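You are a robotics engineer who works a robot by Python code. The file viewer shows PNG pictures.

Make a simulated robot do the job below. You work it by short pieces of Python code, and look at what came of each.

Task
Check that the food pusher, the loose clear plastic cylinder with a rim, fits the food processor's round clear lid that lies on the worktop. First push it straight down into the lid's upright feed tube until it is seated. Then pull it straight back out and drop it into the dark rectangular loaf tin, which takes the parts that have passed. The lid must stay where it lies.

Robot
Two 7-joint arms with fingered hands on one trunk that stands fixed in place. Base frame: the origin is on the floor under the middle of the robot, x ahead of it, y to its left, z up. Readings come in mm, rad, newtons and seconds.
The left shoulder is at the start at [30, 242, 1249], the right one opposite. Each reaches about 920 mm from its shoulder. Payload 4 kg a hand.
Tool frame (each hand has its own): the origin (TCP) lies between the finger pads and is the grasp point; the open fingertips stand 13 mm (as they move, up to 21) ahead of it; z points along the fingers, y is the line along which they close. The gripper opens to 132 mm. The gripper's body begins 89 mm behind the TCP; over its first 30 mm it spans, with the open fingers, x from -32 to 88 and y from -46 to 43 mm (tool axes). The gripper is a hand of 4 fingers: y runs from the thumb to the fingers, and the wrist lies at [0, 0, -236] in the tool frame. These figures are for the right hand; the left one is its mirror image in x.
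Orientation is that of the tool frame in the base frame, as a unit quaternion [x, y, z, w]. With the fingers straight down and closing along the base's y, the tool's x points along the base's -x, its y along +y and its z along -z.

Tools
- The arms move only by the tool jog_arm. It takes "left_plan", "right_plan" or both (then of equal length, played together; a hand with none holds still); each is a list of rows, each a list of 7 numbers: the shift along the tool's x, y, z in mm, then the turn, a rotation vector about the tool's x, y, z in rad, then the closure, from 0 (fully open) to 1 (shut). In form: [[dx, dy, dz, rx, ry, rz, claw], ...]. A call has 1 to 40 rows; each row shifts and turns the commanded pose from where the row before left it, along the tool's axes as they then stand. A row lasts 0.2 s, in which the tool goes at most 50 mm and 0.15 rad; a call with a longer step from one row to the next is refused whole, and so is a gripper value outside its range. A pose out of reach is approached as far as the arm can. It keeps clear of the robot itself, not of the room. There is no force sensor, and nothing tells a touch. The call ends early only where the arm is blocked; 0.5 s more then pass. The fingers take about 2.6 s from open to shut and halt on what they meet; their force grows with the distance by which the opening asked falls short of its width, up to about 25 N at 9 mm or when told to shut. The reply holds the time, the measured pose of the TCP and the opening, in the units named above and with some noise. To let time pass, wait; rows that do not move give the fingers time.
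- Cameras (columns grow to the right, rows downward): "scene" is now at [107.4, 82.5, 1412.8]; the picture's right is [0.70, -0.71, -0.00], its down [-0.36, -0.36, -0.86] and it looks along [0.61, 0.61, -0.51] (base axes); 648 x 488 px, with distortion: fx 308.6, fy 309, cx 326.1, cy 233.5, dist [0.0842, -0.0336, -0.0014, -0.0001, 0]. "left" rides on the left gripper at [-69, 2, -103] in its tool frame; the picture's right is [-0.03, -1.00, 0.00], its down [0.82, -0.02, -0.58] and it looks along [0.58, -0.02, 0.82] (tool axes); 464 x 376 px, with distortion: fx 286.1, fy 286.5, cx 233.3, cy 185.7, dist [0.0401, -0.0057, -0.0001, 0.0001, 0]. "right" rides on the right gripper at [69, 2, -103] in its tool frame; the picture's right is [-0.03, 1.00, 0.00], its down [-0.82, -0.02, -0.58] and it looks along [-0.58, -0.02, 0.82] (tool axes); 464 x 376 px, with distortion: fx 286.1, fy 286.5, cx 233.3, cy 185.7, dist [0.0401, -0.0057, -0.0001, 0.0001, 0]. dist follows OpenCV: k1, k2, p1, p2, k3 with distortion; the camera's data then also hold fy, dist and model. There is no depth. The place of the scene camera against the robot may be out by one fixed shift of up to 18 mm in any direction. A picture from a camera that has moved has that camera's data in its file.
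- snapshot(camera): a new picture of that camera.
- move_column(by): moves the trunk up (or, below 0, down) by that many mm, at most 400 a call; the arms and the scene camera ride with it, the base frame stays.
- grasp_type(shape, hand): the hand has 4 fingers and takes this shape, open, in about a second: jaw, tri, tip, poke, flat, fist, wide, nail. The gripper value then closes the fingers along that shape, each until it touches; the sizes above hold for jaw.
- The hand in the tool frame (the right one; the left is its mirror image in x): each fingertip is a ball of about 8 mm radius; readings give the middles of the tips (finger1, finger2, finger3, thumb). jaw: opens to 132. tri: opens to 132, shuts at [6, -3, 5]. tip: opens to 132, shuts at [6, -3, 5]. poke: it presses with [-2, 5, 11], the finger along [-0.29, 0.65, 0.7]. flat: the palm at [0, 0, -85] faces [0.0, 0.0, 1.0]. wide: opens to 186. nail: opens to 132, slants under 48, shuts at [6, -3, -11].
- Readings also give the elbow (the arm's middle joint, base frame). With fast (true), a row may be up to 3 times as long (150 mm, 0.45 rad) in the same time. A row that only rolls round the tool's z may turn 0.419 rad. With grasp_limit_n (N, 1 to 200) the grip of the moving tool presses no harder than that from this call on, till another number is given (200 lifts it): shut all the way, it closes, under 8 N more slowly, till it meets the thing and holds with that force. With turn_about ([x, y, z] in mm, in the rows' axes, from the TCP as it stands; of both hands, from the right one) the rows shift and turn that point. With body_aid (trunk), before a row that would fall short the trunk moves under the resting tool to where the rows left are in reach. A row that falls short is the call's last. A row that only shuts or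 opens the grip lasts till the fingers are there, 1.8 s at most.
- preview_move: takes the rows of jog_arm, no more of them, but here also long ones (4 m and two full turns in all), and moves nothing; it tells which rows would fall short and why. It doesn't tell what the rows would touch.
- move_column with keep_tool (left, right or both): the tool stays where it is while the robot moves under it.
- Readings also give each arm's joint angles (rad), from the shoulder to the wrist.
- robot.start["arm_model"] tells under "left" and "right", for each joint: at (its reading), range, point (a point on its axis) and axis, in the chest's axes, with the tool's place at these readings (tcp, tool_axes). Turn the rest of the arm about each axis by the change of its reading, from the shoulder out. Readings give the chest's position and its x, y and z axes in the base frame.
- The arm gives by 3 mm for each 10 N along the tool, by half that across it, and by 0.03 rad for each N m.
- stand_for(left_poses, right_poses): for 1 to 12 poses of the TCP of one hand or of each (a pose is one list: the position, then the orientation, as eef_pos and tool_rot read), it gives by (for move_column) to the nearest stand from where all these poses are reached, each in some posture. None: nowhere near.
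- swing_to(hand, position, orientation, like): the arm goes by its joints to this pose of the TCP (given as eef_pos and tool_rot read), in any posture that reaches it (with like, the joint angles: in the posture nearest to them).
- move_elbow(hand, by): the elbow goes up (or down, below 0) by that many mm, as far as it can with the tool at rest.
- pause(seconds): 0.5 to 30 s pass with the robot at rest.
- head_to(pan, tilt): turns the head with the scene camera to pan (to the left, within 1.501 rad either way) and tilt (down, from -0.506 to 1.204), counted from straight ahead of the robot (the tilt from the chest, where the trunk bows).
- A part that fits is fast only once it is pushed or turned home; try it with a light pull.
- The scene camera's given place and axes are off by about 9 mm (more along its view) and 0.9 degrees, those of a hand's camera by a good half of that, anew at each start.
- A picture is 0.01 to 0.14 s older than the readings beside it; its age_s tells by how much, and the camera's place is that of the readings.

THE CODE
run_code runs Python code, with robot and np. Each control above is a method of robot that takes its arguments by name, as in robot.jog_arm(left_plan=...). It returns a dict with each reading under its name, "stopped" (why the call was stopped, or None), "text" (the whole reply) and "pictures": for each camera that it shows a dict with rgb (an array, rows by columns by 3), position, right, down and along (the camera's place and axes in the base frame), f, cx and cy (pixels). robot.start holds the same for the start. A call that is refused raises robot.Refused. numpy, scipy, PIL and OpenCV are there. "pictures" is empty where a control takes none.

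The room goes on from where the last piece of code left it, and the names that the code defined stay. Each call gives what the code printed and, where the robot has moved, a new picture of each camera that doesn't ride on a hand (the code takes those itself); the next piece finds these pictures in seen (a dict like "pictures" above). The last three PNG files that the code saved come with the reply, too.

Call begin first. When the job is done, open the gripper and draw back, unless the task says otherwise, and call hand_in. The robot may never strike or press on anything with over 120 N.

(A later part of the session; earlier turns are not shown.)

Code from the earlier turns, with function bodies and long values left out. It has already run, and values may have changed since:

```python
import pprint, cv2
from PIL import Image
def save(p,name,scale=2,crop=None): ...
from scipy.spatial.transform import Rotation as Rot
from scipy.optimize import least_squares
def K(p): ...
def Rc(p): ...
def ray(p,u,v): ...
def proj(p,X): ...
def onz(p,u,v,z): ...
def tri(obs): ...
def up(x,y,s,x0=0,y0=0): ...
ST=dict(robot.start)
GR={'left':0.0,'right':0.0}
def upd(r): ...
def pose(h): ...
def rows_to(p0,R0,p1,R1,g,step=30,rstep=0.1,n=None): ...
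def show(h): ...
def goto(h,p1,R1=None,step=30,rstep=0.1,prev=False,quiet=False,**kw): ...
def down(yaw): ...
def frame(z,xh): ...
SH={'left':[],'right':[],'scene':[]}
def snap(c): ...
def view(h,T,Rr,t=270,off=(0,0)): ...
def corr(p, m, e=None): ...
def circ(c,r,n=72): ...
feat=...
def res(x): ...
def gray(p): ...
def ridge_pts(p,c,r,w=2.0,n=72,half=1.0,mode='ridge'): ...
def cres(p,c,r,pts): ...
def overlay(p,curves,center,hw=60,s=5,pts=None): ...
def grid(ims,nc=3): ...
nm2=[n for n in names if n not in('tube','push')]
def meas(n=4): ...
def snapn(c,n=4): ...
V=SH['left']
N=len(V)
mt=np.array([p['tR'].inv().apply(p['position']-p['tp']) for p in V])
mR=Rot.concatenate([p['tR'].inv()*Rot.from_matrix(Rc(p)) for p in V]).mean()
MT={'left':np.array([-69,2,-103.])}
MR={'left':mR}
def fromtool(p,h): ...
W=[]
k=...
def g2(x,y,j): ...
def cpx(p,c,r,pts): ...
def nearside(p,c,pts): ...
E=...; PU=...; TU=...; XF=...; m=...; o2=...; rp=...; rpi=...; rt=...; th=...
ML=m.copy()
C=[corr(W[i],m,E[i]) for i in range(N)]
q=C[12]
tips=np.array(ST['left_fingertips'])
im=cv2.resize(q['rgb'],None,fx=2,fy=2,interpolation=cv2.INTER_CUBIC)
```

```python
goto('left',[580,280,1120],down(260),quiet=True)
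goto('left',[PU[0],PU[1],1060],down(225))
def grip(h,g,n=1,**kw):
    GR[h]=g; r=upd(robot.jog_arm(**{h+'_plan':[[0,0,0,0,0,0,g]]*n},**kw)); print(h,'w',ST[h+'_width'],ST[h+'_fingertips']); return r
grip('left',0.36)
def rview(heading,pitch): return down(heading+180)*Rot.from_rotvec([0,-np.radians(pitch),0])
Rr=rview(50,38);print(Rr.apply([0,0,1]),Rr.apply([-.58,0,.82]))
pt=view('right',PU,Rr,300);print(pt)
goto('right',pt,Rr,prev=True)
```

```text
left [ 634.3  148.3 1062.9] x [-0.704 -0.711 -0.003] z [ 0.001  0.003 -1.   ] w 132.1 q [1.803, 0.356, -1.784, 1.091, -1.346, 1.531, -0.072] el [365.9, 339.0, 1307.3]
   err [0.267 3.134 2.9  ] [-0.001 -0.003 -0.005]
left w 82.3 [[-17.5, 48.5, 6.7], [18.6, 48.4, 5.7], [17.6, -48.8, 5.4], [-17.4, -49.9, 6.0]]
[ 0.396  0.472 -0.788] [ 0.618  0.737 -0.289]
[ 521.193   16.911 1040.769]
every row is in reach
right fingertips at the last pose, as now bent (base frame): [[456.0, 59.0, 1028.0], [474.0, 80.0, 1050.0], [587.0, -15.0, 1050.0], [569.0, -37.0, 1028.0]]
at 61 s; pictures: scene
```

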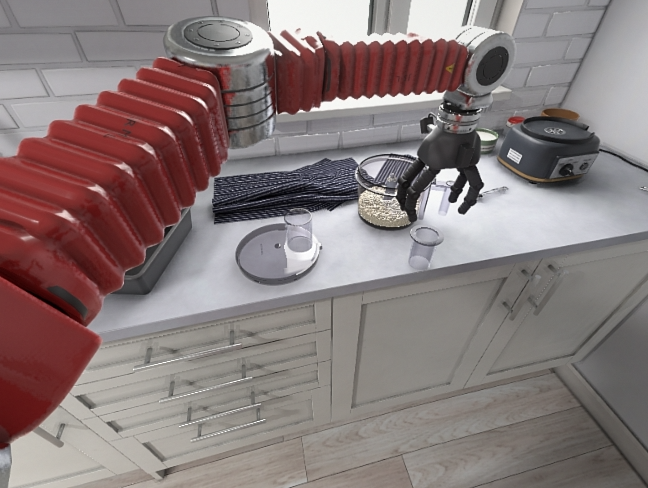

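```python
goto('right',pt,Rr); meas()
pr=snapn('right');pl=snapn('left');show('left')
def rsave(p,name,s=2.5,crop=None):
    im=p['rgb']
    if crop: im=im[crop[1]:crop[3],crop[0]:crop[2]]
    save(im[::-1,::-1],name,s)
rsave(pr,'r.png');save(pl,'l.png')
```

```text
right [ 520.2   20.6 1046.1] x [-0.51  -0.602 -0.614] z [ 0.395  0.471 -0.789] w 131.9 q [1.518, 0.574, -1.522, 1.984, -2.011, 1.04, 2.206] el [338.4, -409.1, 1225.4]
   err [-0.993  3.689  5.331] [-0.     0.002  0.004]
left [ 634.1  148.  1063.2] x [-0.704 -0.711 -0.002] z [ 0.002  0.001 -1.   ] w 84.0 q [1.794, 0.356, -1.785, 1.093, -1.349, 1.52, -0.068] el [367.1, 340.0, 1307.9]
at 66 s; pictures: scene, r.png, l.png
```

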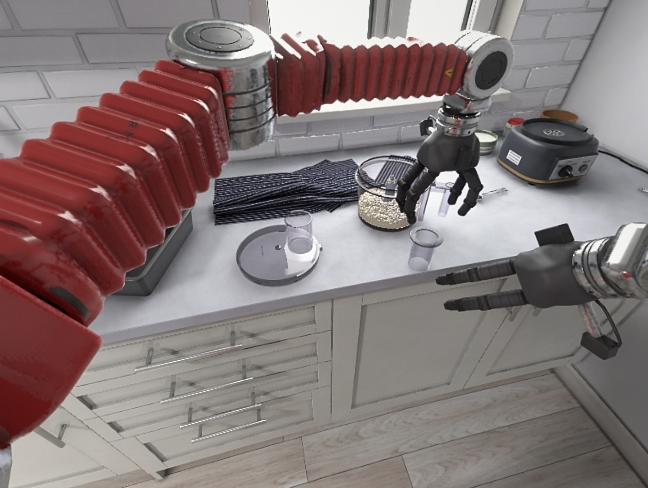

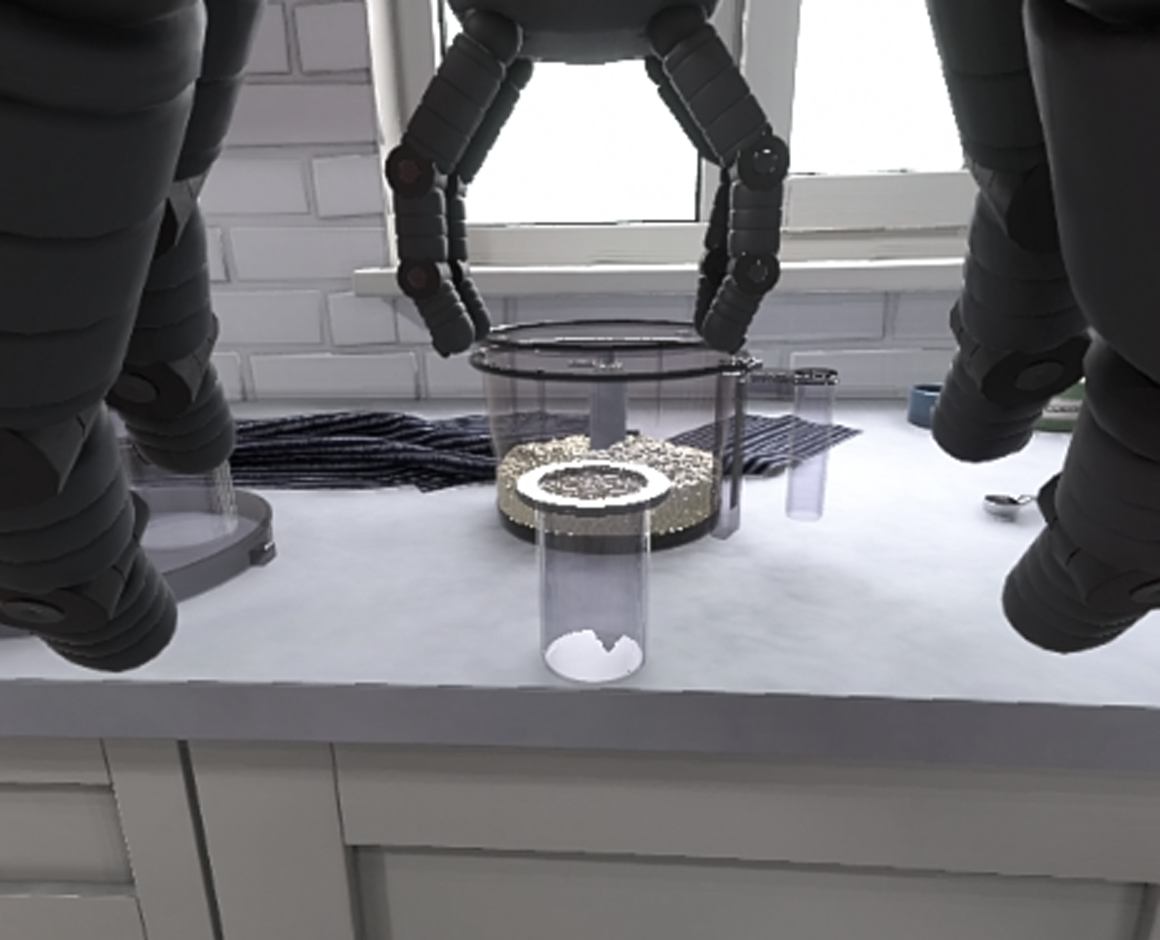

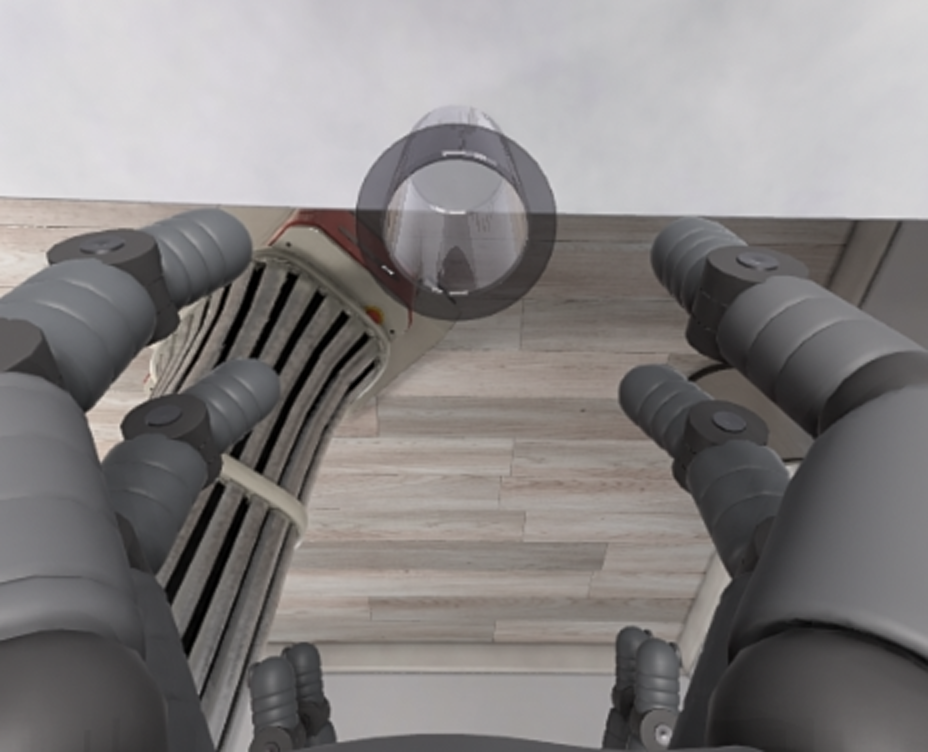

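```python
def tipsavg(h,n=4):
    a=[]
    for k in range(n):
        upd(robot.pause(seconds=0.5)); a.append(ST[h+'_fingertips'])
    return np.mean(a,0)
grip('left',0.575,2);print(tipsavg('left'),ST['left_width'])
grip('left',0.42,2);print(tipsavg('left'),ST['left_width'])
def fine(h,p1,R1,n=3,tol=0.6,step=10,**kw):
    for k in range(n):
        meas(4);p,Rr=pose(h);e=p-p1;er=(R1.inv()*Rr).as_rotvec();print(' fine',e,er*1000)
        if np.linalg.norm(e)<tol and np.linalg.norm(er)<0.004: return
        goto(h,p1,R1,step=step,quiet=True,**kw)
    meas(4);p,Rr=pose(h);print(' fine',p-p1,(R1.inv()*Rr).as_rotvec()*1000)
fine('left',np.array([PU[0],PU[1],1025]),down(225))
def cam(p,h):
    q=fromtool(p,h);return corr(q,ML if h=='left' else MRt)
pl=snapn('left');c=cam(pl,'left')
Image.fromarray(overlay(c,[circ(PU,rp,36),circ(PU,rpi,36),circ(PU-[0,0,82],22,36),circ(PU-[0,0,th],rp,36)],PU-[0,0,10],110,4)).save('a.png')
```

```text
left w 55.7 [[-17.7, 35.9, 3.8], [18.2, 35.2, 4.3], [17.5, -36.3, 5.2], [-17.8, -35.7, 4.6]]
[[-17.7  35.9   3.8]
 [ 18.2  35.2   4.3]
 [ 17.5 -36.3   5.2]
 [-17.8 -35.7   4.6]] 56.0
left w 76.1 [[-17.9, 45.7, 3.9], [18.0, 45.8, 4.5], [18.1, -46.5, 5.2], [-18.0, -46.1, 4.8]]
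[[-17.9  45.7   3.9]
 [ 18.   45.8   4.5]
 [ 18.1 -46.5   5.2]
 [-18.  -46.1   4.8]] 76.1
 fine [ 0.067  2.809 38.2  ] [ 0.765 -1.848 -4.953]
 fine [ 1.917 -0.791 -1.625] [ 0.191 -0.462  3.967]
 fine [ 0.667  0.659 -0.375] [ 0.765 -1.848 -4.953]
 fine [-0.733  0.734  1.1  ] [-1.213  8.153  3.967]
at 82 s; pictures: scene, a.png
```

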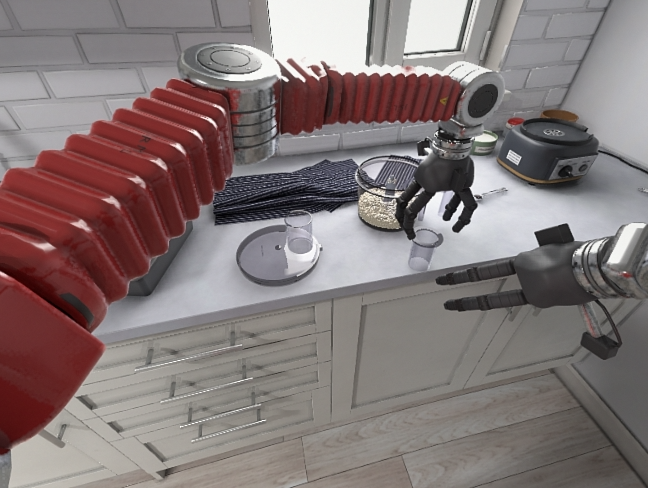

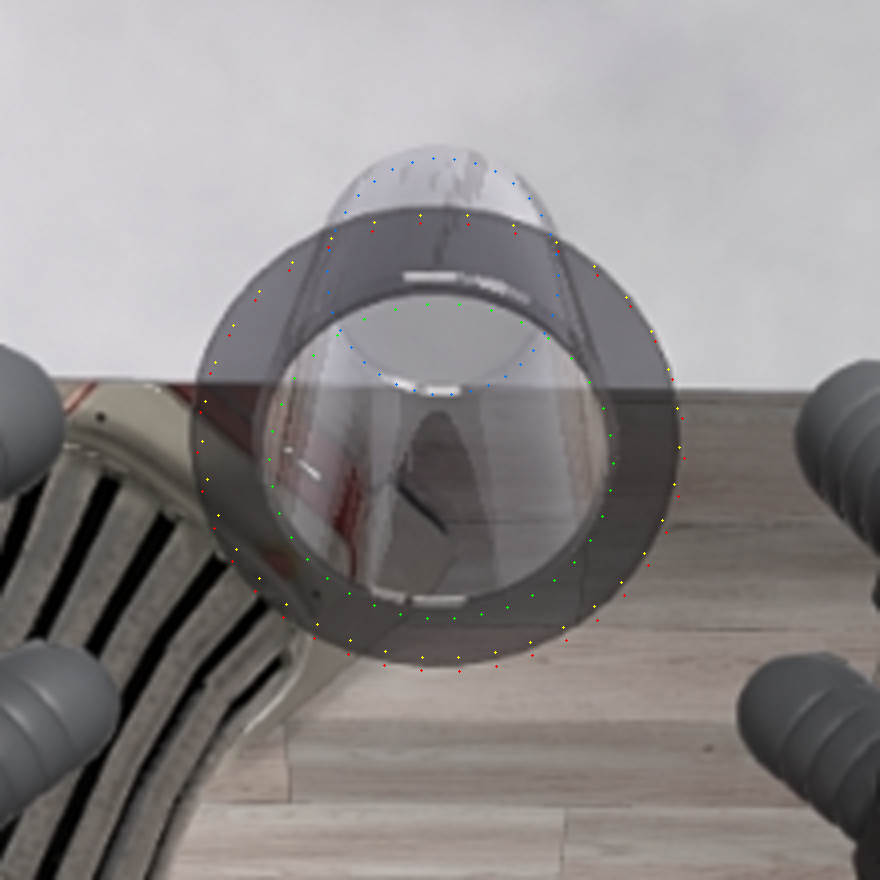

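```python
goto('left',np.array([PU[0]+0.3,PU[1]+0.3,995.5]),down(225),step=8);meas();show('left')
pr=snapn('right');pl=snapn('left');c=cam(pl,'left')
Image.fromarray(overlay(c,[circ(PU,rp,36),circ(PU,rpi,36),circ(PU-[0,0,82],22,36),circ(PU-[0,0,th],rp,36)],PU-[0,0,10],130,3)).save('a.png')
rsave(pr,'r.png',6,(150,90,310,250))
```

```text
left [633.2 144.6 993.2] x [-0.709 -0.705  0.001] z [-0.003  0.001 -1.   ] w 76.1 q [1.696, 0.353, -1.812, 1.101, -1.398, 1.426, -0.063] el [371.7, 337.3, 1275.4]
   err [-1.133 -0.866 -2.3  ] [-0.003  0.001  0.003]
left [633.05  144.575 993.5  ] x [-0.705 -0.709 -0.006] z [ 0.004  0.005 -1.   ] w 76.1 q [1.7, 0.356, -1.813, 1.112, -1.405, 1.421, -0.045] el [371.4, 336.6, 1276.3]
at 86 s; pictures: scene, a.png, r.png
```

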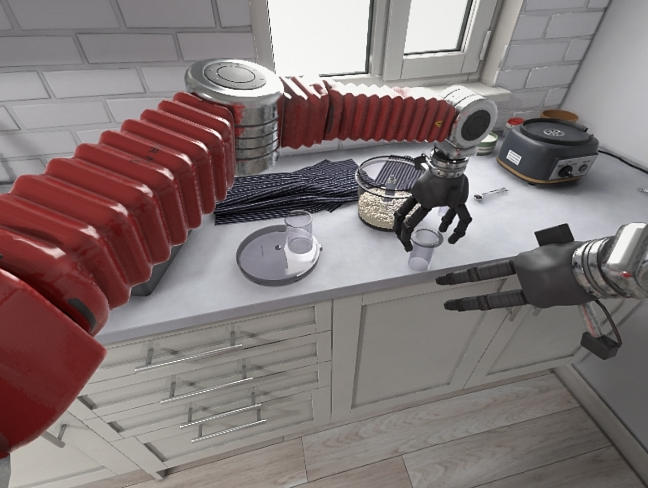

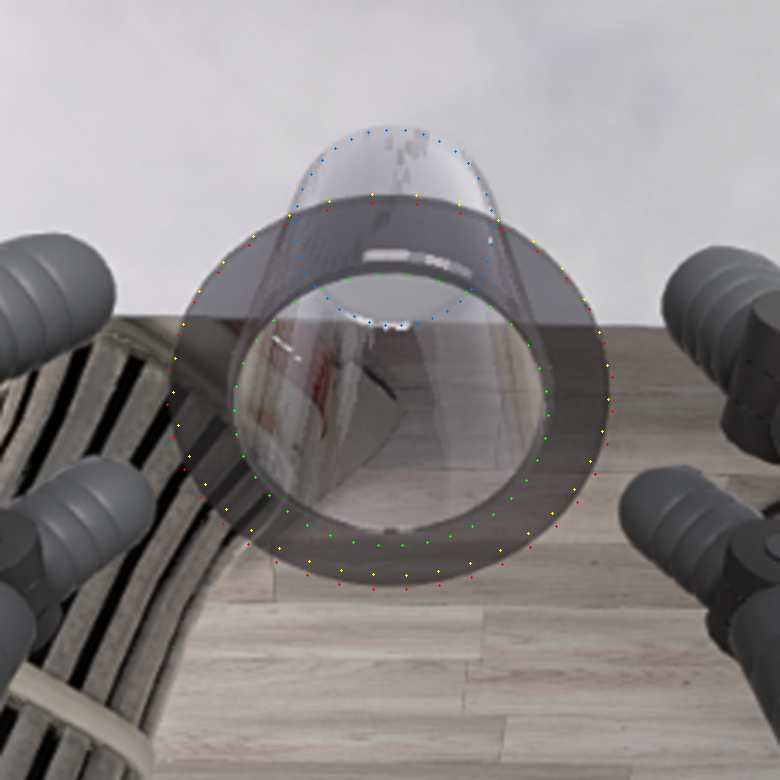

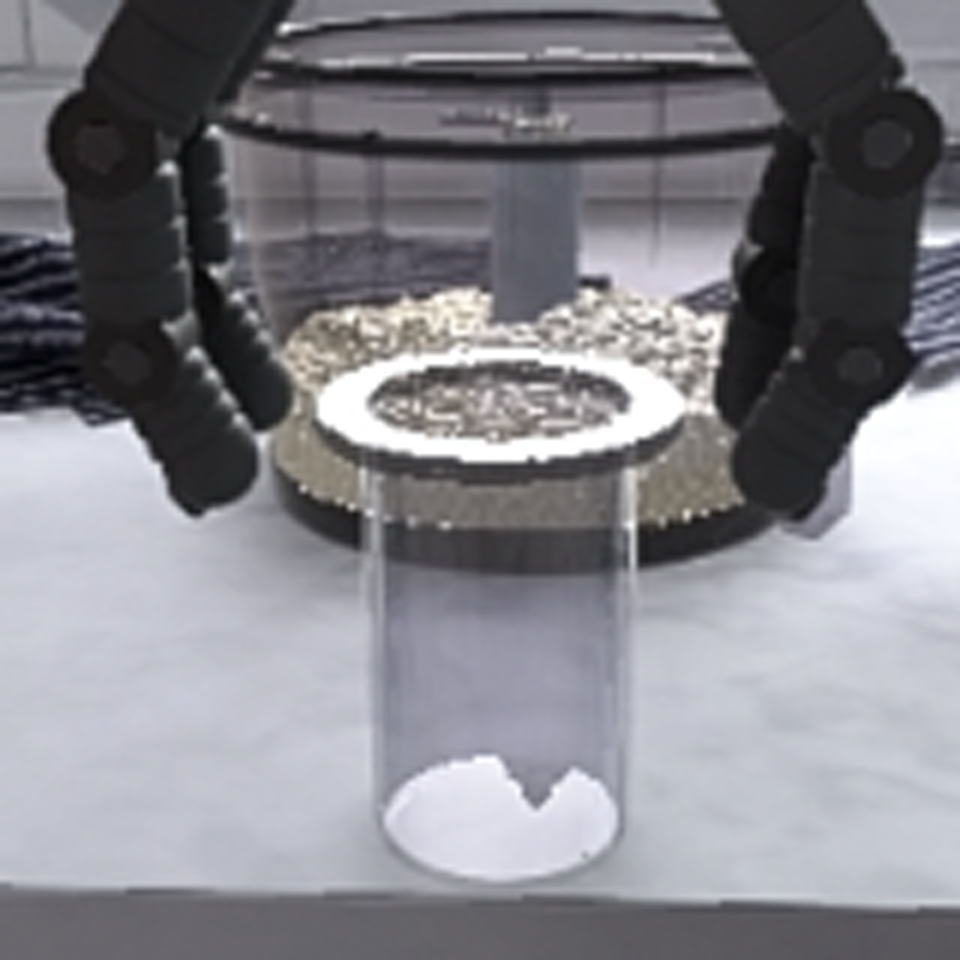

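```python
goto('left',np.array([PU[0],PU[1],995.3]),down(225),step=8);meas(2);show('left')
grip('left',0.52,1)
pr=snapn('right');rsave(pr,'r0.png',5,(150,110,310,250))
grip('left',1.0,1,grasp_limit_n=6);meas(2);show('left');print(ST['left_fingertips'])
pr=snapn('right');rsave(pr,'r.png',5,(150,110,310,250))
pl=snapn('left');c=cam(pl,'left')
Image.fromarray(overlay(c,[circ(PU,rp,36),circ(PU,rpi,36),circ(PU-[0,0,82],22,36),circ(PU-[0,0,th],rp,36)],PU-[0,0,10],130,3)).save('a.png')
```

```text
left [635.6 144.5 996. ] x [-0.709 -0.705  0.005] z [ 0.001 -0.008 -1.   ] w 76.1 q [1.696, 0.356, -1.806, 1.098, -1.396, 1.424, -0.07] el [371.4, 336.6, 1276.3]
   err [ 1.567 -0.666  0.7  ] [0.007 0.005 0.003]
left [635.65 144.6  995.95] x [-0.709 -0.705  0.005] z [ 0.001 -0.008 -1.   ] w 76.1 q [1.696, 0.356, -1.806, 1.098, -1.396, 1.422, -0.068] el [368.9, 339.6, 1277.6]
left w 62.0 [[-17.7, 38.8, 4.7], [17.8, 38.6, 4.9], [17.1, -39.4, 5.1], [-17.2, -38.8, 5.0]]
left w 47.9 [[-18.1, 32.1, 4.7], [18.3, 32.8, 6.2], [17.9, -32.4, 4.6], [-18.3, -31.7, 4.4]]
left [635.7  144.55 996.1 ] x [-0.709 -0.705  0.005] z [ 0.001 -0.008 -1.   ] w 47.1 q [1.696, 0.356, -1.806, 1.098, -1.396, 1.422, -0.068] el [368.9, 339.6, 1277.6]
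[[-18.1, 32.1, 4.7], [18.3, 32.8, 6.2], [17.9, -32.4, 4.6], [-19.5, -32.4, 5.9]]
at 90 s; pictures: scene, r0.png, r.png, a.png
```

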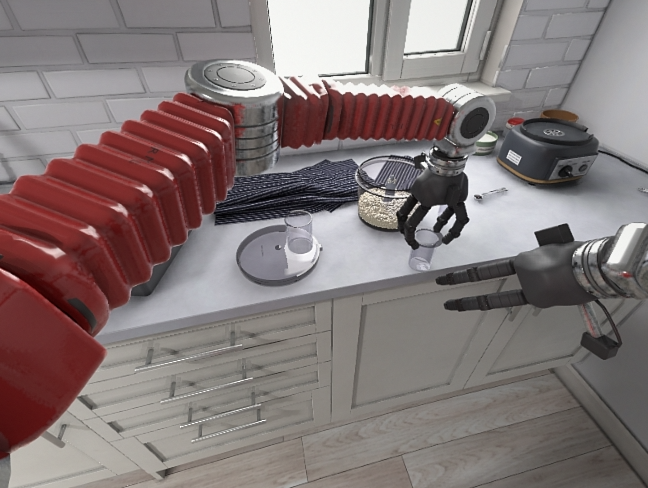

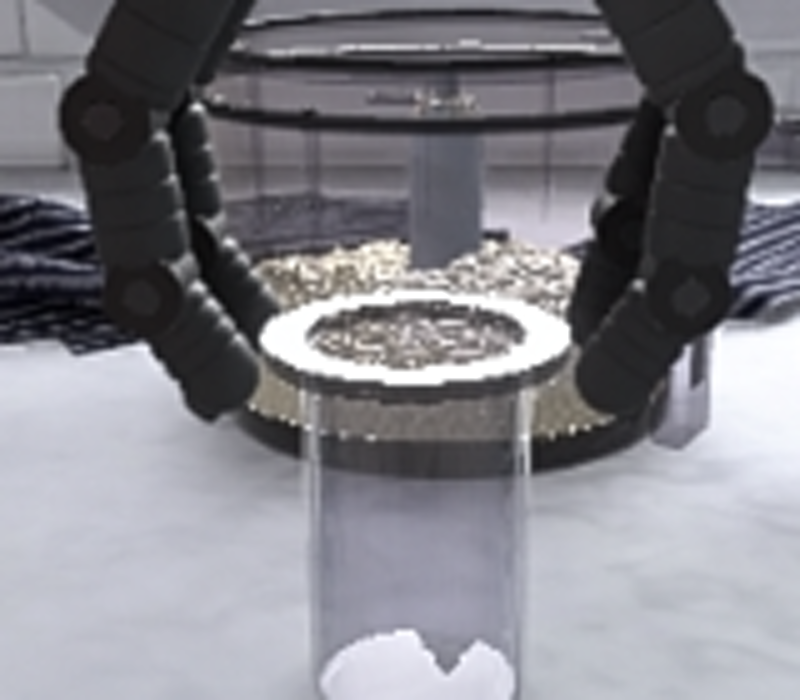

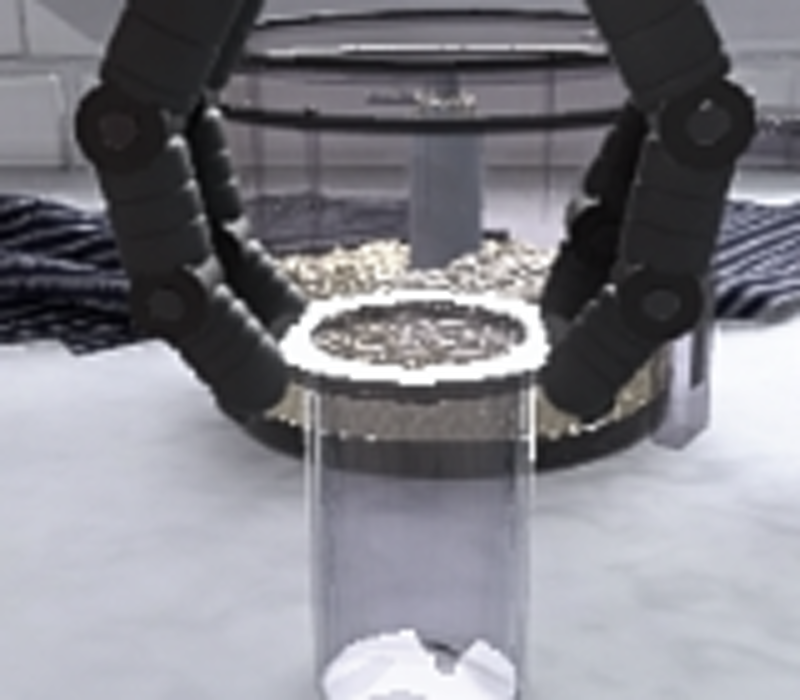

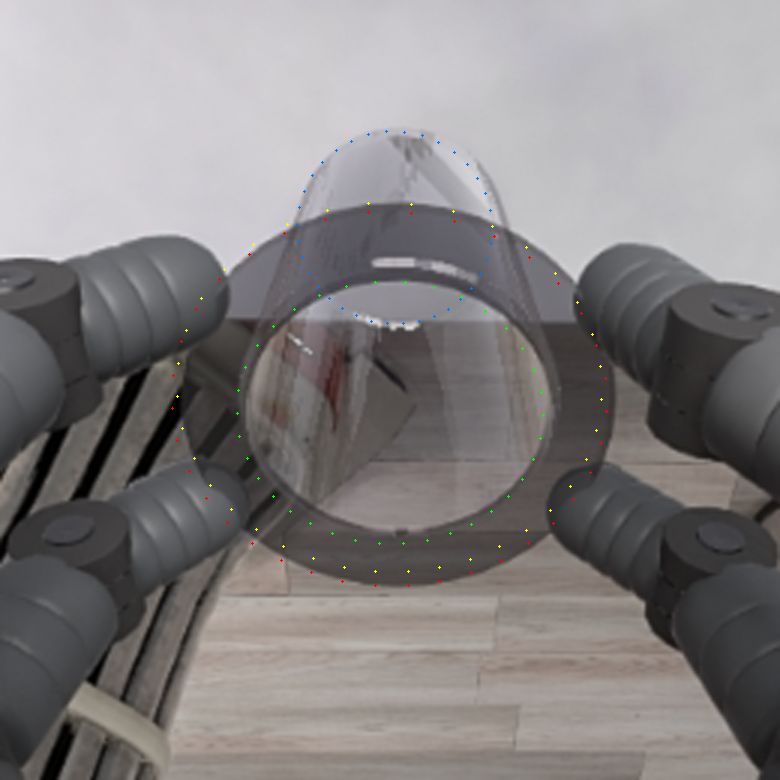

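```python
grip('left',1.0,2,grasp_limit_n=12);meas(2);show('left');print(ST['left_fingertips'])
pr=snapn('right');a=pr['rgb'][100:250,150:310][::-1,::-1]
goto('left',pose('left')[0]+[0,0,7],step=3);meas(2);print(ST['left_fingertips'])
pr=snapn('right');b=pr['rgb'][100:250,150:310][::-1,::-1]
save(np.hstack([a,b]),'r.png',4.5)
pl=snapn('left');save(pl,'l.png',4,(110,60,360,280))
```

```text
left w 47.8 [[-17.7, 30.8, 5.4], [18.0, 31.5, 5.2], [17.7, -31.5, 5.2], [-18.9, -31.2, 5.5]]
left [635.7  144.55 995.85] x [-0.709 -0.705  0.005] z [ 0.001 -0.008 -1.   ] w 47.8 q [1.696, 0.356, -1.806, 1.098, -1.396, 1.422, -0.068] el [370.6, 336.0, 1277.6]
[[-17.7, 30.8, 5.4], [18.0, 31.5, 5.2], [17.7, -31.5, 5.2], [-18.9, -31.2, 5.5]]
left [ 635.9  144.7 1002.9] x [-0.709 -0.705  0.005] z [ 0.001 -0.008 -1.   ] w 47.8 q [1.707, 0.356, -1.803, 1.1, -1.393, 1.433, -0.068] el [373.2, 337.4, 1280.2]
   err [0.2  0.15 0.05] [-0. -0. -0.]
[[-17.7, 30.8, 5.4], [18.0, 31.5, 5.2], [17.7, -31.5, 5.2], [-18.9, -31.2, 5.5]]
at 94 s; pictures: scene, r.png, l.png
```

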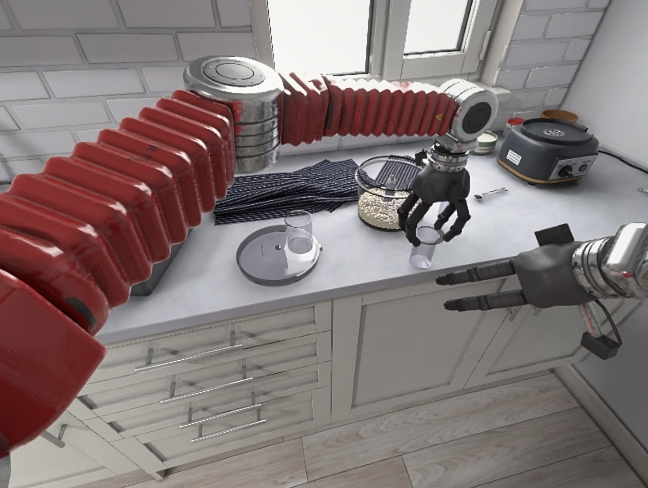

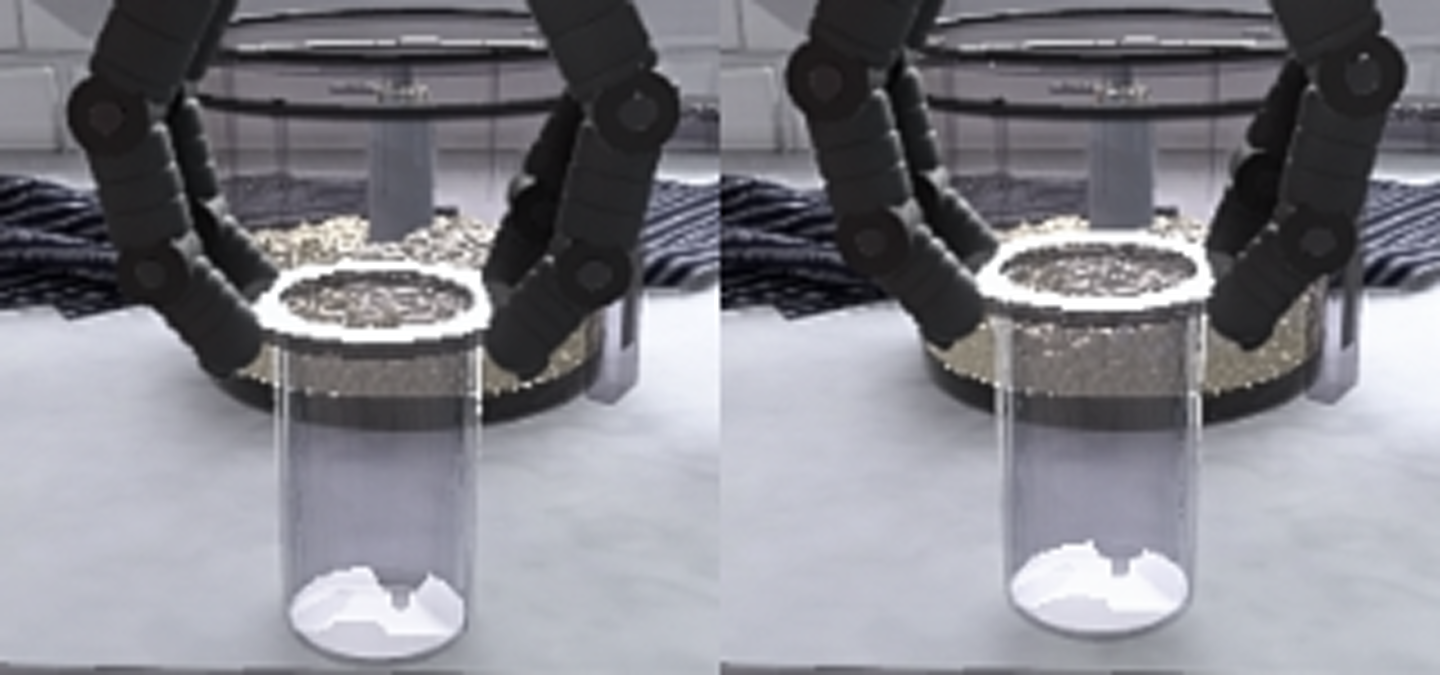

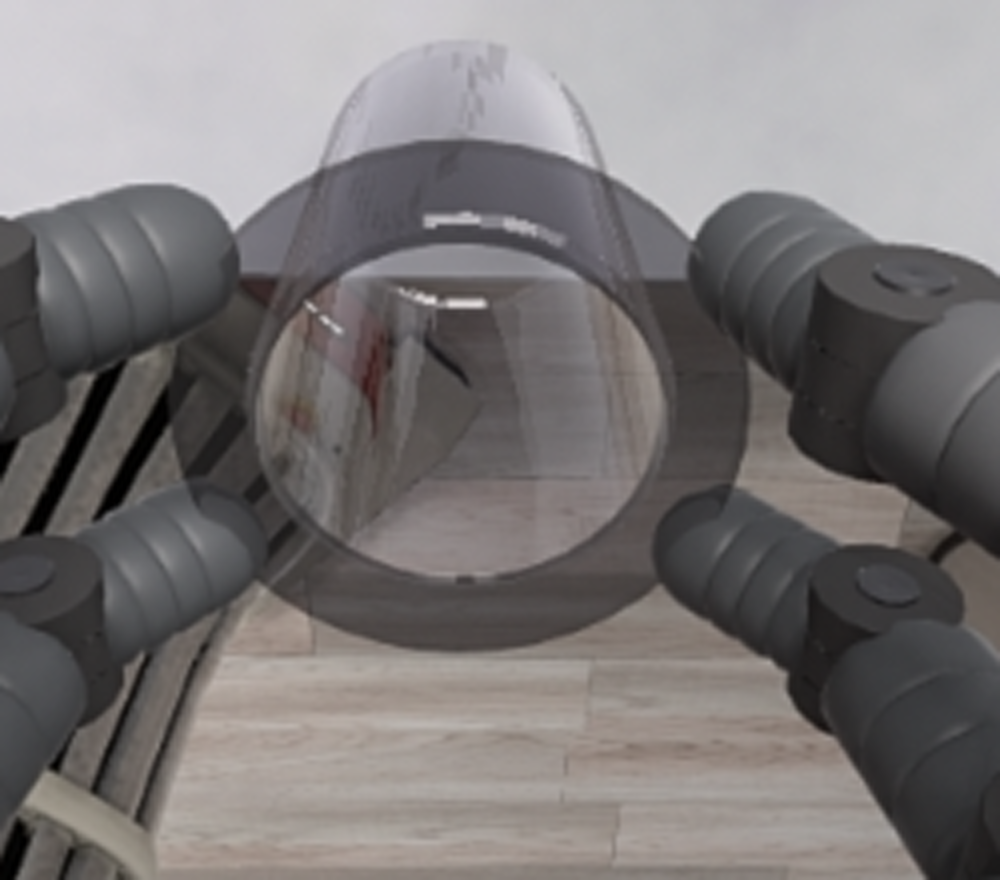

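```python
pl_g=SH['left'][-1];pr_g=SH['right'][-1]
p,Rg=pose('left')
goto('left',[p[0],p[1],1125],Rg,step=15)
goto('left',[TU[0],TU[1],1125],Rg,step=20)
Rr=rview(100,38);pt=view('right',TU+[0,0,10],Rr,270);print(pt)
r=goto('right',pt,Rr,prev=True)
meas(2);pl=snapn('left');save(pl,'l.png',4,(110,20,360,280))
```

```text
left [ 635.6  143.2 1126.1] x [-0.709 -0.705  0.005] z [ 0.001 -0.008 -1.   ] w 47.6 q [1.866, 0.33, -1.728, 1.028, -1.319, 1.632, -0.103] el [361.7, 328.7, 1337.4]
   err [-0.35 -1.55  1.1 ] [-0. -0. -0.]
left [ 529.   388.4 1125.3] x [-0.71  -0.704  0.005] z [-0.002 -0.005 -1.   ] w 47.6 q [1.997, 1.005, -1.803, 1.536, -1.363, 1.674, -0.269] el [231.2, 528.4, 1326.0]
   err [-1.214 -0.894  0.3  ] [-0.004  0.     0.001]
[ 551.51   248.935 1057.807]
every row is in reach
right fingertips at the last pose, as now bent (base frame): [[481.0, 224.0, 1041.0], [476.0, 252.0, 1064.0], [622.0, 278.0, 1064.0], [627.0, 251.0, 1042.0]]
at 101 s; pictures: scene, l.png
```

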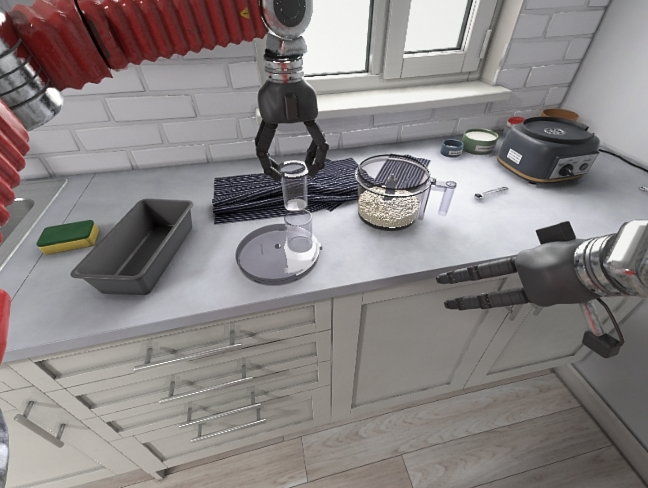

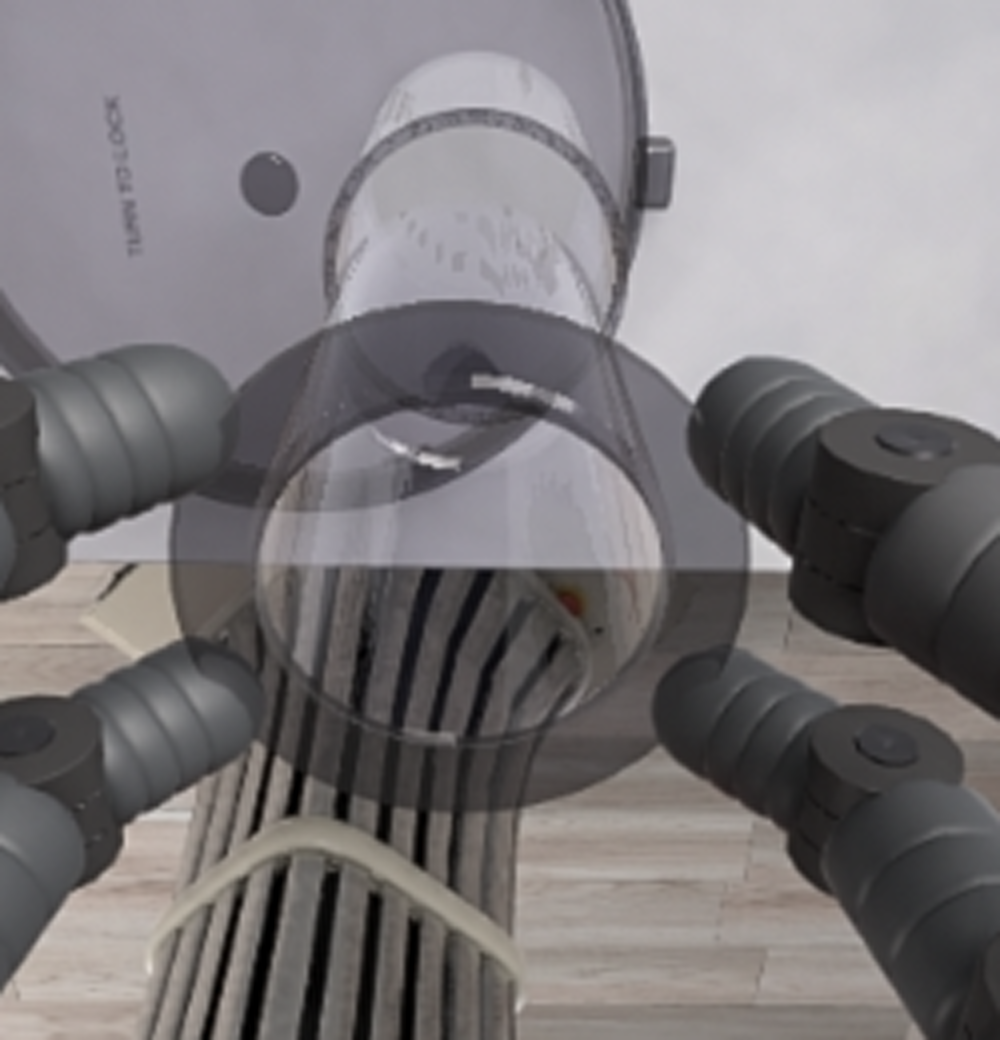

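```python
Rr=rview(97,38);pt=view('right',TU+[0,0,10],Rr,275)
goto('right',pt,Rr,step=25)
goto('left',[TU[0],TU[1],1105],Rg,step=8)
meas(3);show('left');show('right')
pr=snapn('right');pl=snapn('left')
rsave(pr,'r.png',5,(140,80,330,300));save(pl,'l.png',5,(130,20,330,230))
```

```text
right [ 545.6  241.3 1059.3] x [ 0.099 -0.78  -0.618] z [-0.076  0.614 -0.786] w 131.9 q [1.491, -0.12, -1.368, 0.953, -1.374, 1.152, 0.855] el [372.7, -170.8, 1217.5]
   err [ 0.978 -1.927  0.048] [-0.001 -0.003 -0.003]
left [ 531.3  390.2 1106.6] x [-0.708 -0.706  0.011] z [ 0.003 -0.018 -1.   ] w 47.6 q [1.955, 1.016, -1.81, 1.543, -1.379, 1.625, -0.274] el [232.9, 526.9, 1319.7]
   err [1.086 0.906 1.6  ] [ 0.008  0.006 -0.002]
left [ 531.2    390.133 1106.567] x [-0.708 -0.706  0.011] z [ 0.003 -0.018 -1.   ] w 47.6 q [1.955, 1.016, -1.81, 1.545, -1.379, 1.625, -0.274] el [232.9, 526.9, 1319.7]
right [ 545.7  241.2 1059.4] x [ 0.098 -0.78  -0.619] z [-0.075  0.614 -0.786] w 131.9 q [1.491, -0.119, -1.37, 0.958, -1.375, 1.148, 0.86] el [377.7, -172.0, 1219.0]
at 106 s; pictures: scene, r.png, l.png
```

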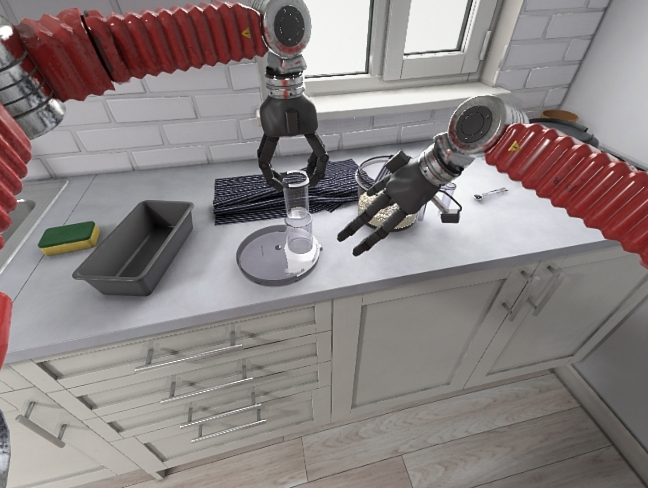

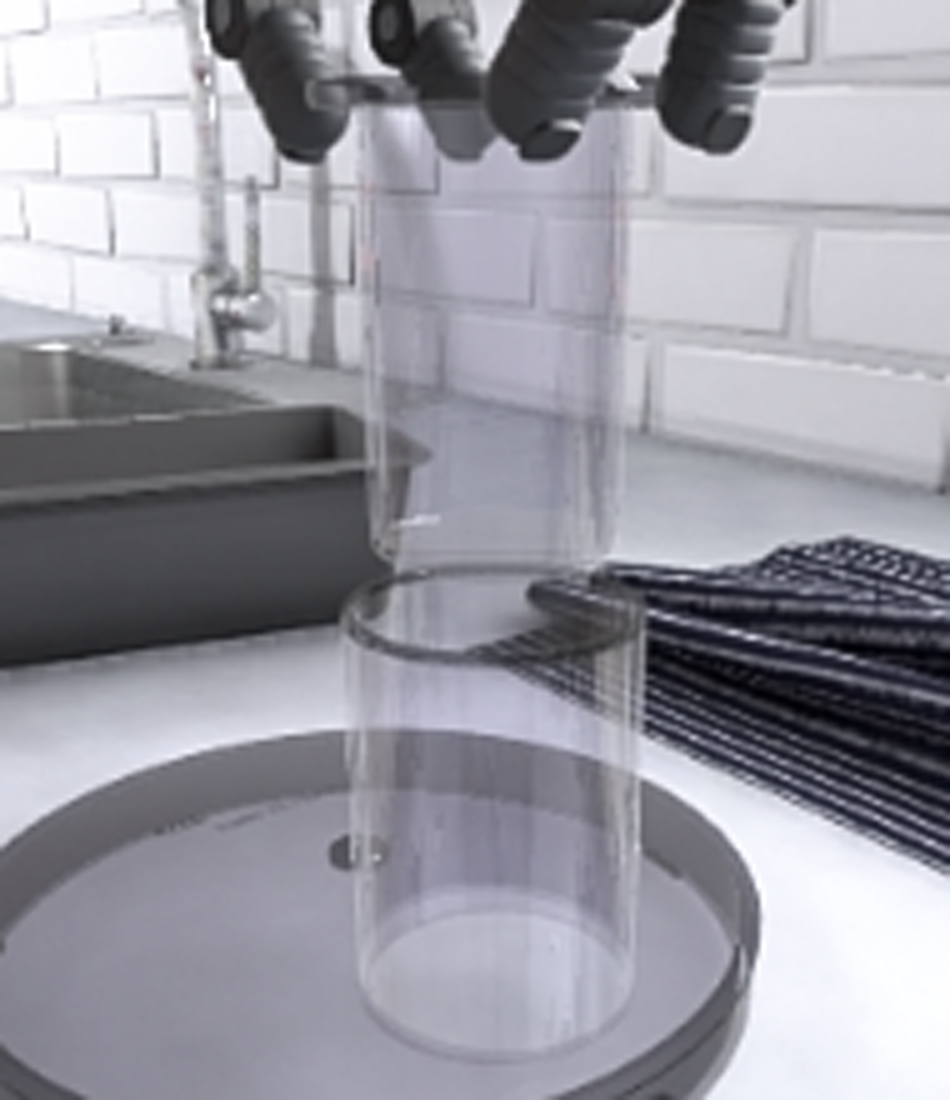

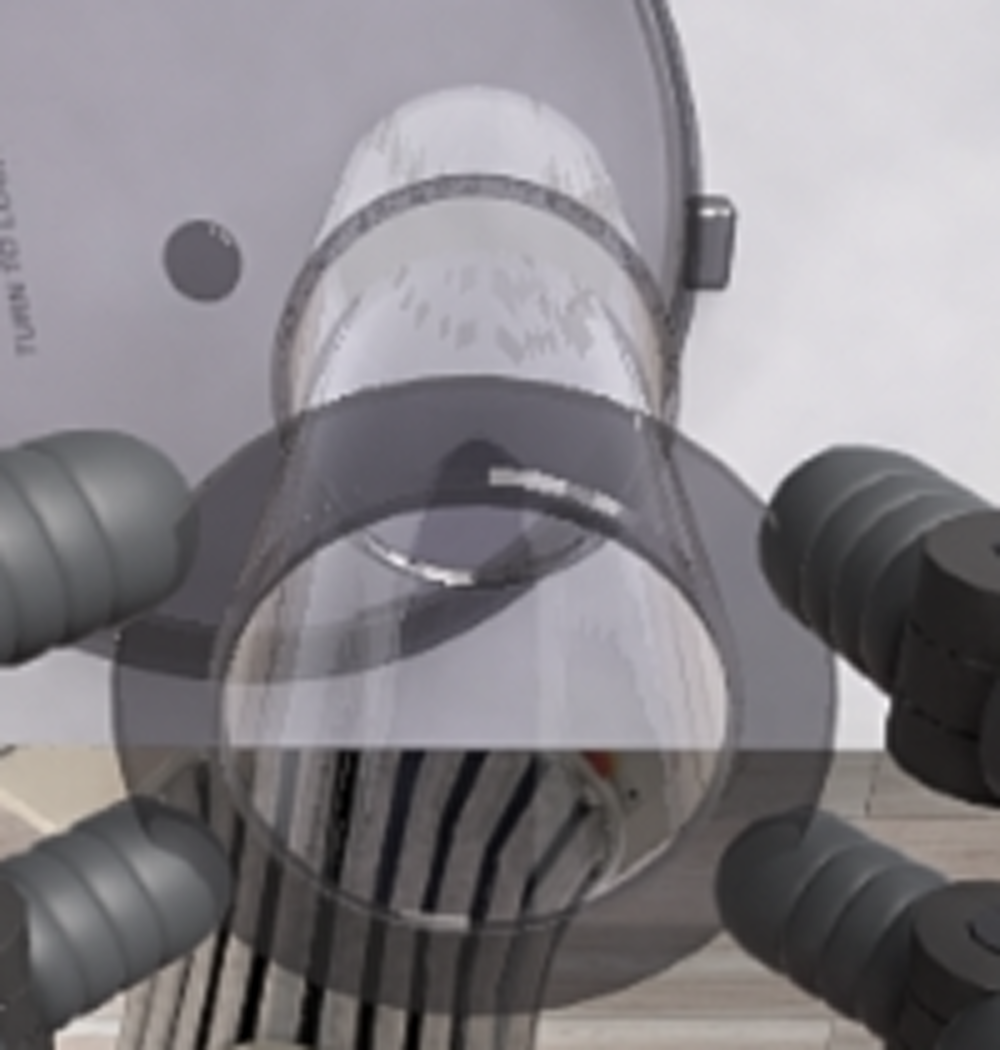

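```python
Vr=SH['right']
mRr=Rot.concatenate([p['tR'].inv()*Rot.from_matrix(Rc(p)) for p in Vr]).mean();MR['right']=mRr;MT['right']=np.array([69,2,-103.])
print(mRr.as_matrix().T)
MRt=np.zeros(6)
c=cam(pr,'right');lp,lR=pose('left')
tips=lp+lR.apply(np.array(ST['left_fingertips']));print(tips)
def rot_uv(x,y,s,crop): return (crop[2]-1-((x+.5)/s-.5),crop[3]-1-((y+.5)/s-.5))
cr=(140,80,330,300)
print('tube ring',proj(c,TU),rot_uv(495,612,5,cr))
print('knob',proj(c,XF[0]),rot_uv(357,855,5,cr))
print('tips',proj(c,tips))
print([rot_uv(x,y,5,cr) for x,y in ((305,112),(462,115),(535,110),(707,105))])
print('rim',rot_uv(492,90,5,cr),proj(c,lp+lR.apply([0,0,5])))
rsave(pr,'r.png',11,(165,255,295,315))
```

```text
[[-0.026  1.    -0.001]
 [-0.815 -0.022 -0.578]
 [-0.578 -0.014  0.816]]
[[ 522.002  424.337 1100.515]
 [ 496.228  399.63  1101.082]
 [ 540.926  355.242 1102.031]
 [ 566.417  381.091 1102.042]]
tube ring [[232.392 175.563]] (230.4, 177.0)
knob [[257.993 127.653]] (258.0, 128.4)
tips [[238.3   273.537]
 [268.882 273.986]
 [224.671 276.751]
 [192.327 276.793]]
[(268.4, 277.0), (237.0, 276.4), (222.4, 277.4), (188.0, 278.4)]
rim (231.0, 281.4) [[232.651 275.268]]
at 106 s; pictures: r.png
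```

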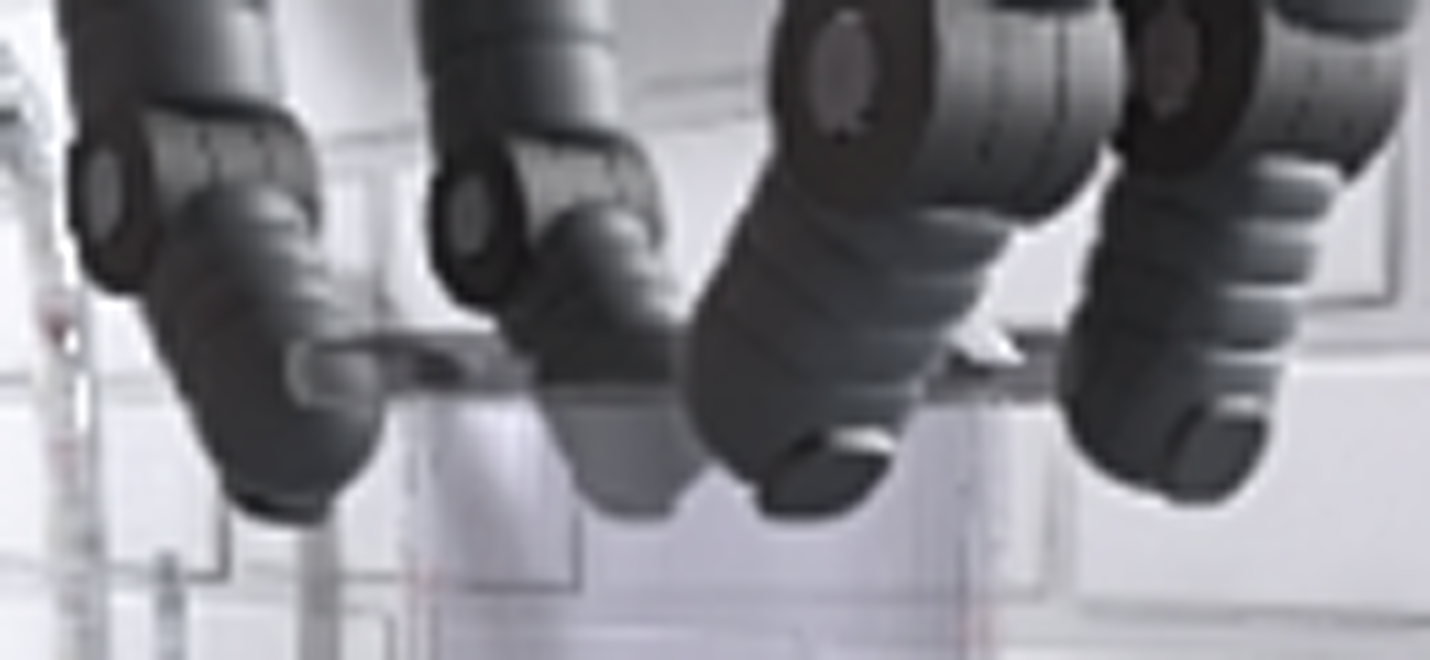

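```python
PR_ref=pr
def look(name='r.png',crop=(140,80,330,300),s=5):
    global pr,pl
    pr=snapn('right');pl=snapn('left');rsave(pr,name,s,crop)
def shift(a,b,box):
    # subpixel shift of patch box from picture a to b
    x0,y0,x1,y1=box;A=gray(a).astype(np.float32);B=gray(b).astype(np.float32)
    r=cv2.matchTemplate(B[y0-12:y1+12,x0-12:x1+12],A[y0:y1,x0:x1],cv2.TM_CCOEFF_NORMED);j,i=np.unravel_index(r.argmax(),r.shape)
    f=lambda a,b,c:0.5*(a-c)/(a-2*b+c)
    try: return np.array([i-12+f(*r[j,i-1:i+2]),j-12+f(*r[j-1:j+2,i]),r.max()])
    except: return np.array([i-12,j-12,r.max()])
def lidchk():
    print('lid knob',shift(PR_ref,pr,(248,120,272,136)),'lid edge',shift(PR_ref,pr,(170,85,195,140)),'tin',shift(PR_ref,pr,(262,195,320,228)))
goto('left',[TU[0],TU[1],1098],Rg,step=3);meas(2);show('left')
p,R_=pose('left');print('bottom',p+(R_*Rg.inv()).apply([0,0,-86]))
goto('left',[TU[0],TU[1],1083],Rg,step=3);meas(2);show('left')
look();lidchk();save(pl,'l.png',5,(130,20,330,230))
```

```text
left [ 531.6  387.9 1096. ] x [-0.708 -0.706 -0.   ] z [ 0.003 -0.003 -1.   ] w 47.6 q [1.943, 1.016, -1.815, 1.56, -1.395, 1.611, -0.26] el [231.3, 524.4, 1316.0]
   err [ 1.386 -1.394 -2.   ] [-0.002 -0.005 -0.002]
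left [ 531.7  388.2 1096.2] x [-0.708 -0.706 -0.001] z [ 0.006 -0.004 -1.   ] w 47.6 q [1.943, 1.016, -1.815, 1.56, -1.396, 1.609, -0.26] el [233.4, 523.9, 1313.5]
bottom [ 532.111  388.556 1010.202]
left [ 528.4  390.4 1084.3] x [-0.709 -0.705  0.009] z [-0.002 -0.01  -1.   ] w 47.6 q [1.922, 1.025, -1.819, 1.566, -1.4, 1.593, -0.264] el [230.9, 529.7, 1310.0]
   err [-1.814  1.106  1.3  ] [-0.002  0.004 -0.   ]
left [ 528.4  390.5 1084.3] x [-0.709 -0.705  0.009] z [-0.002 -0.011 -1.   ] w 47.6 q [1.922, 1.025, -1.819, 1.566, -1.4, 1.593, -0.264] el [230.9, 529.7, 1310.0]
lid knob [0.004 0.004 0.997] lid edge [ 0.006 -0.033  1.   ] tin [-0.009  0.011  0.999]
at 110 s; pictures: scene, r.png, l.png
```

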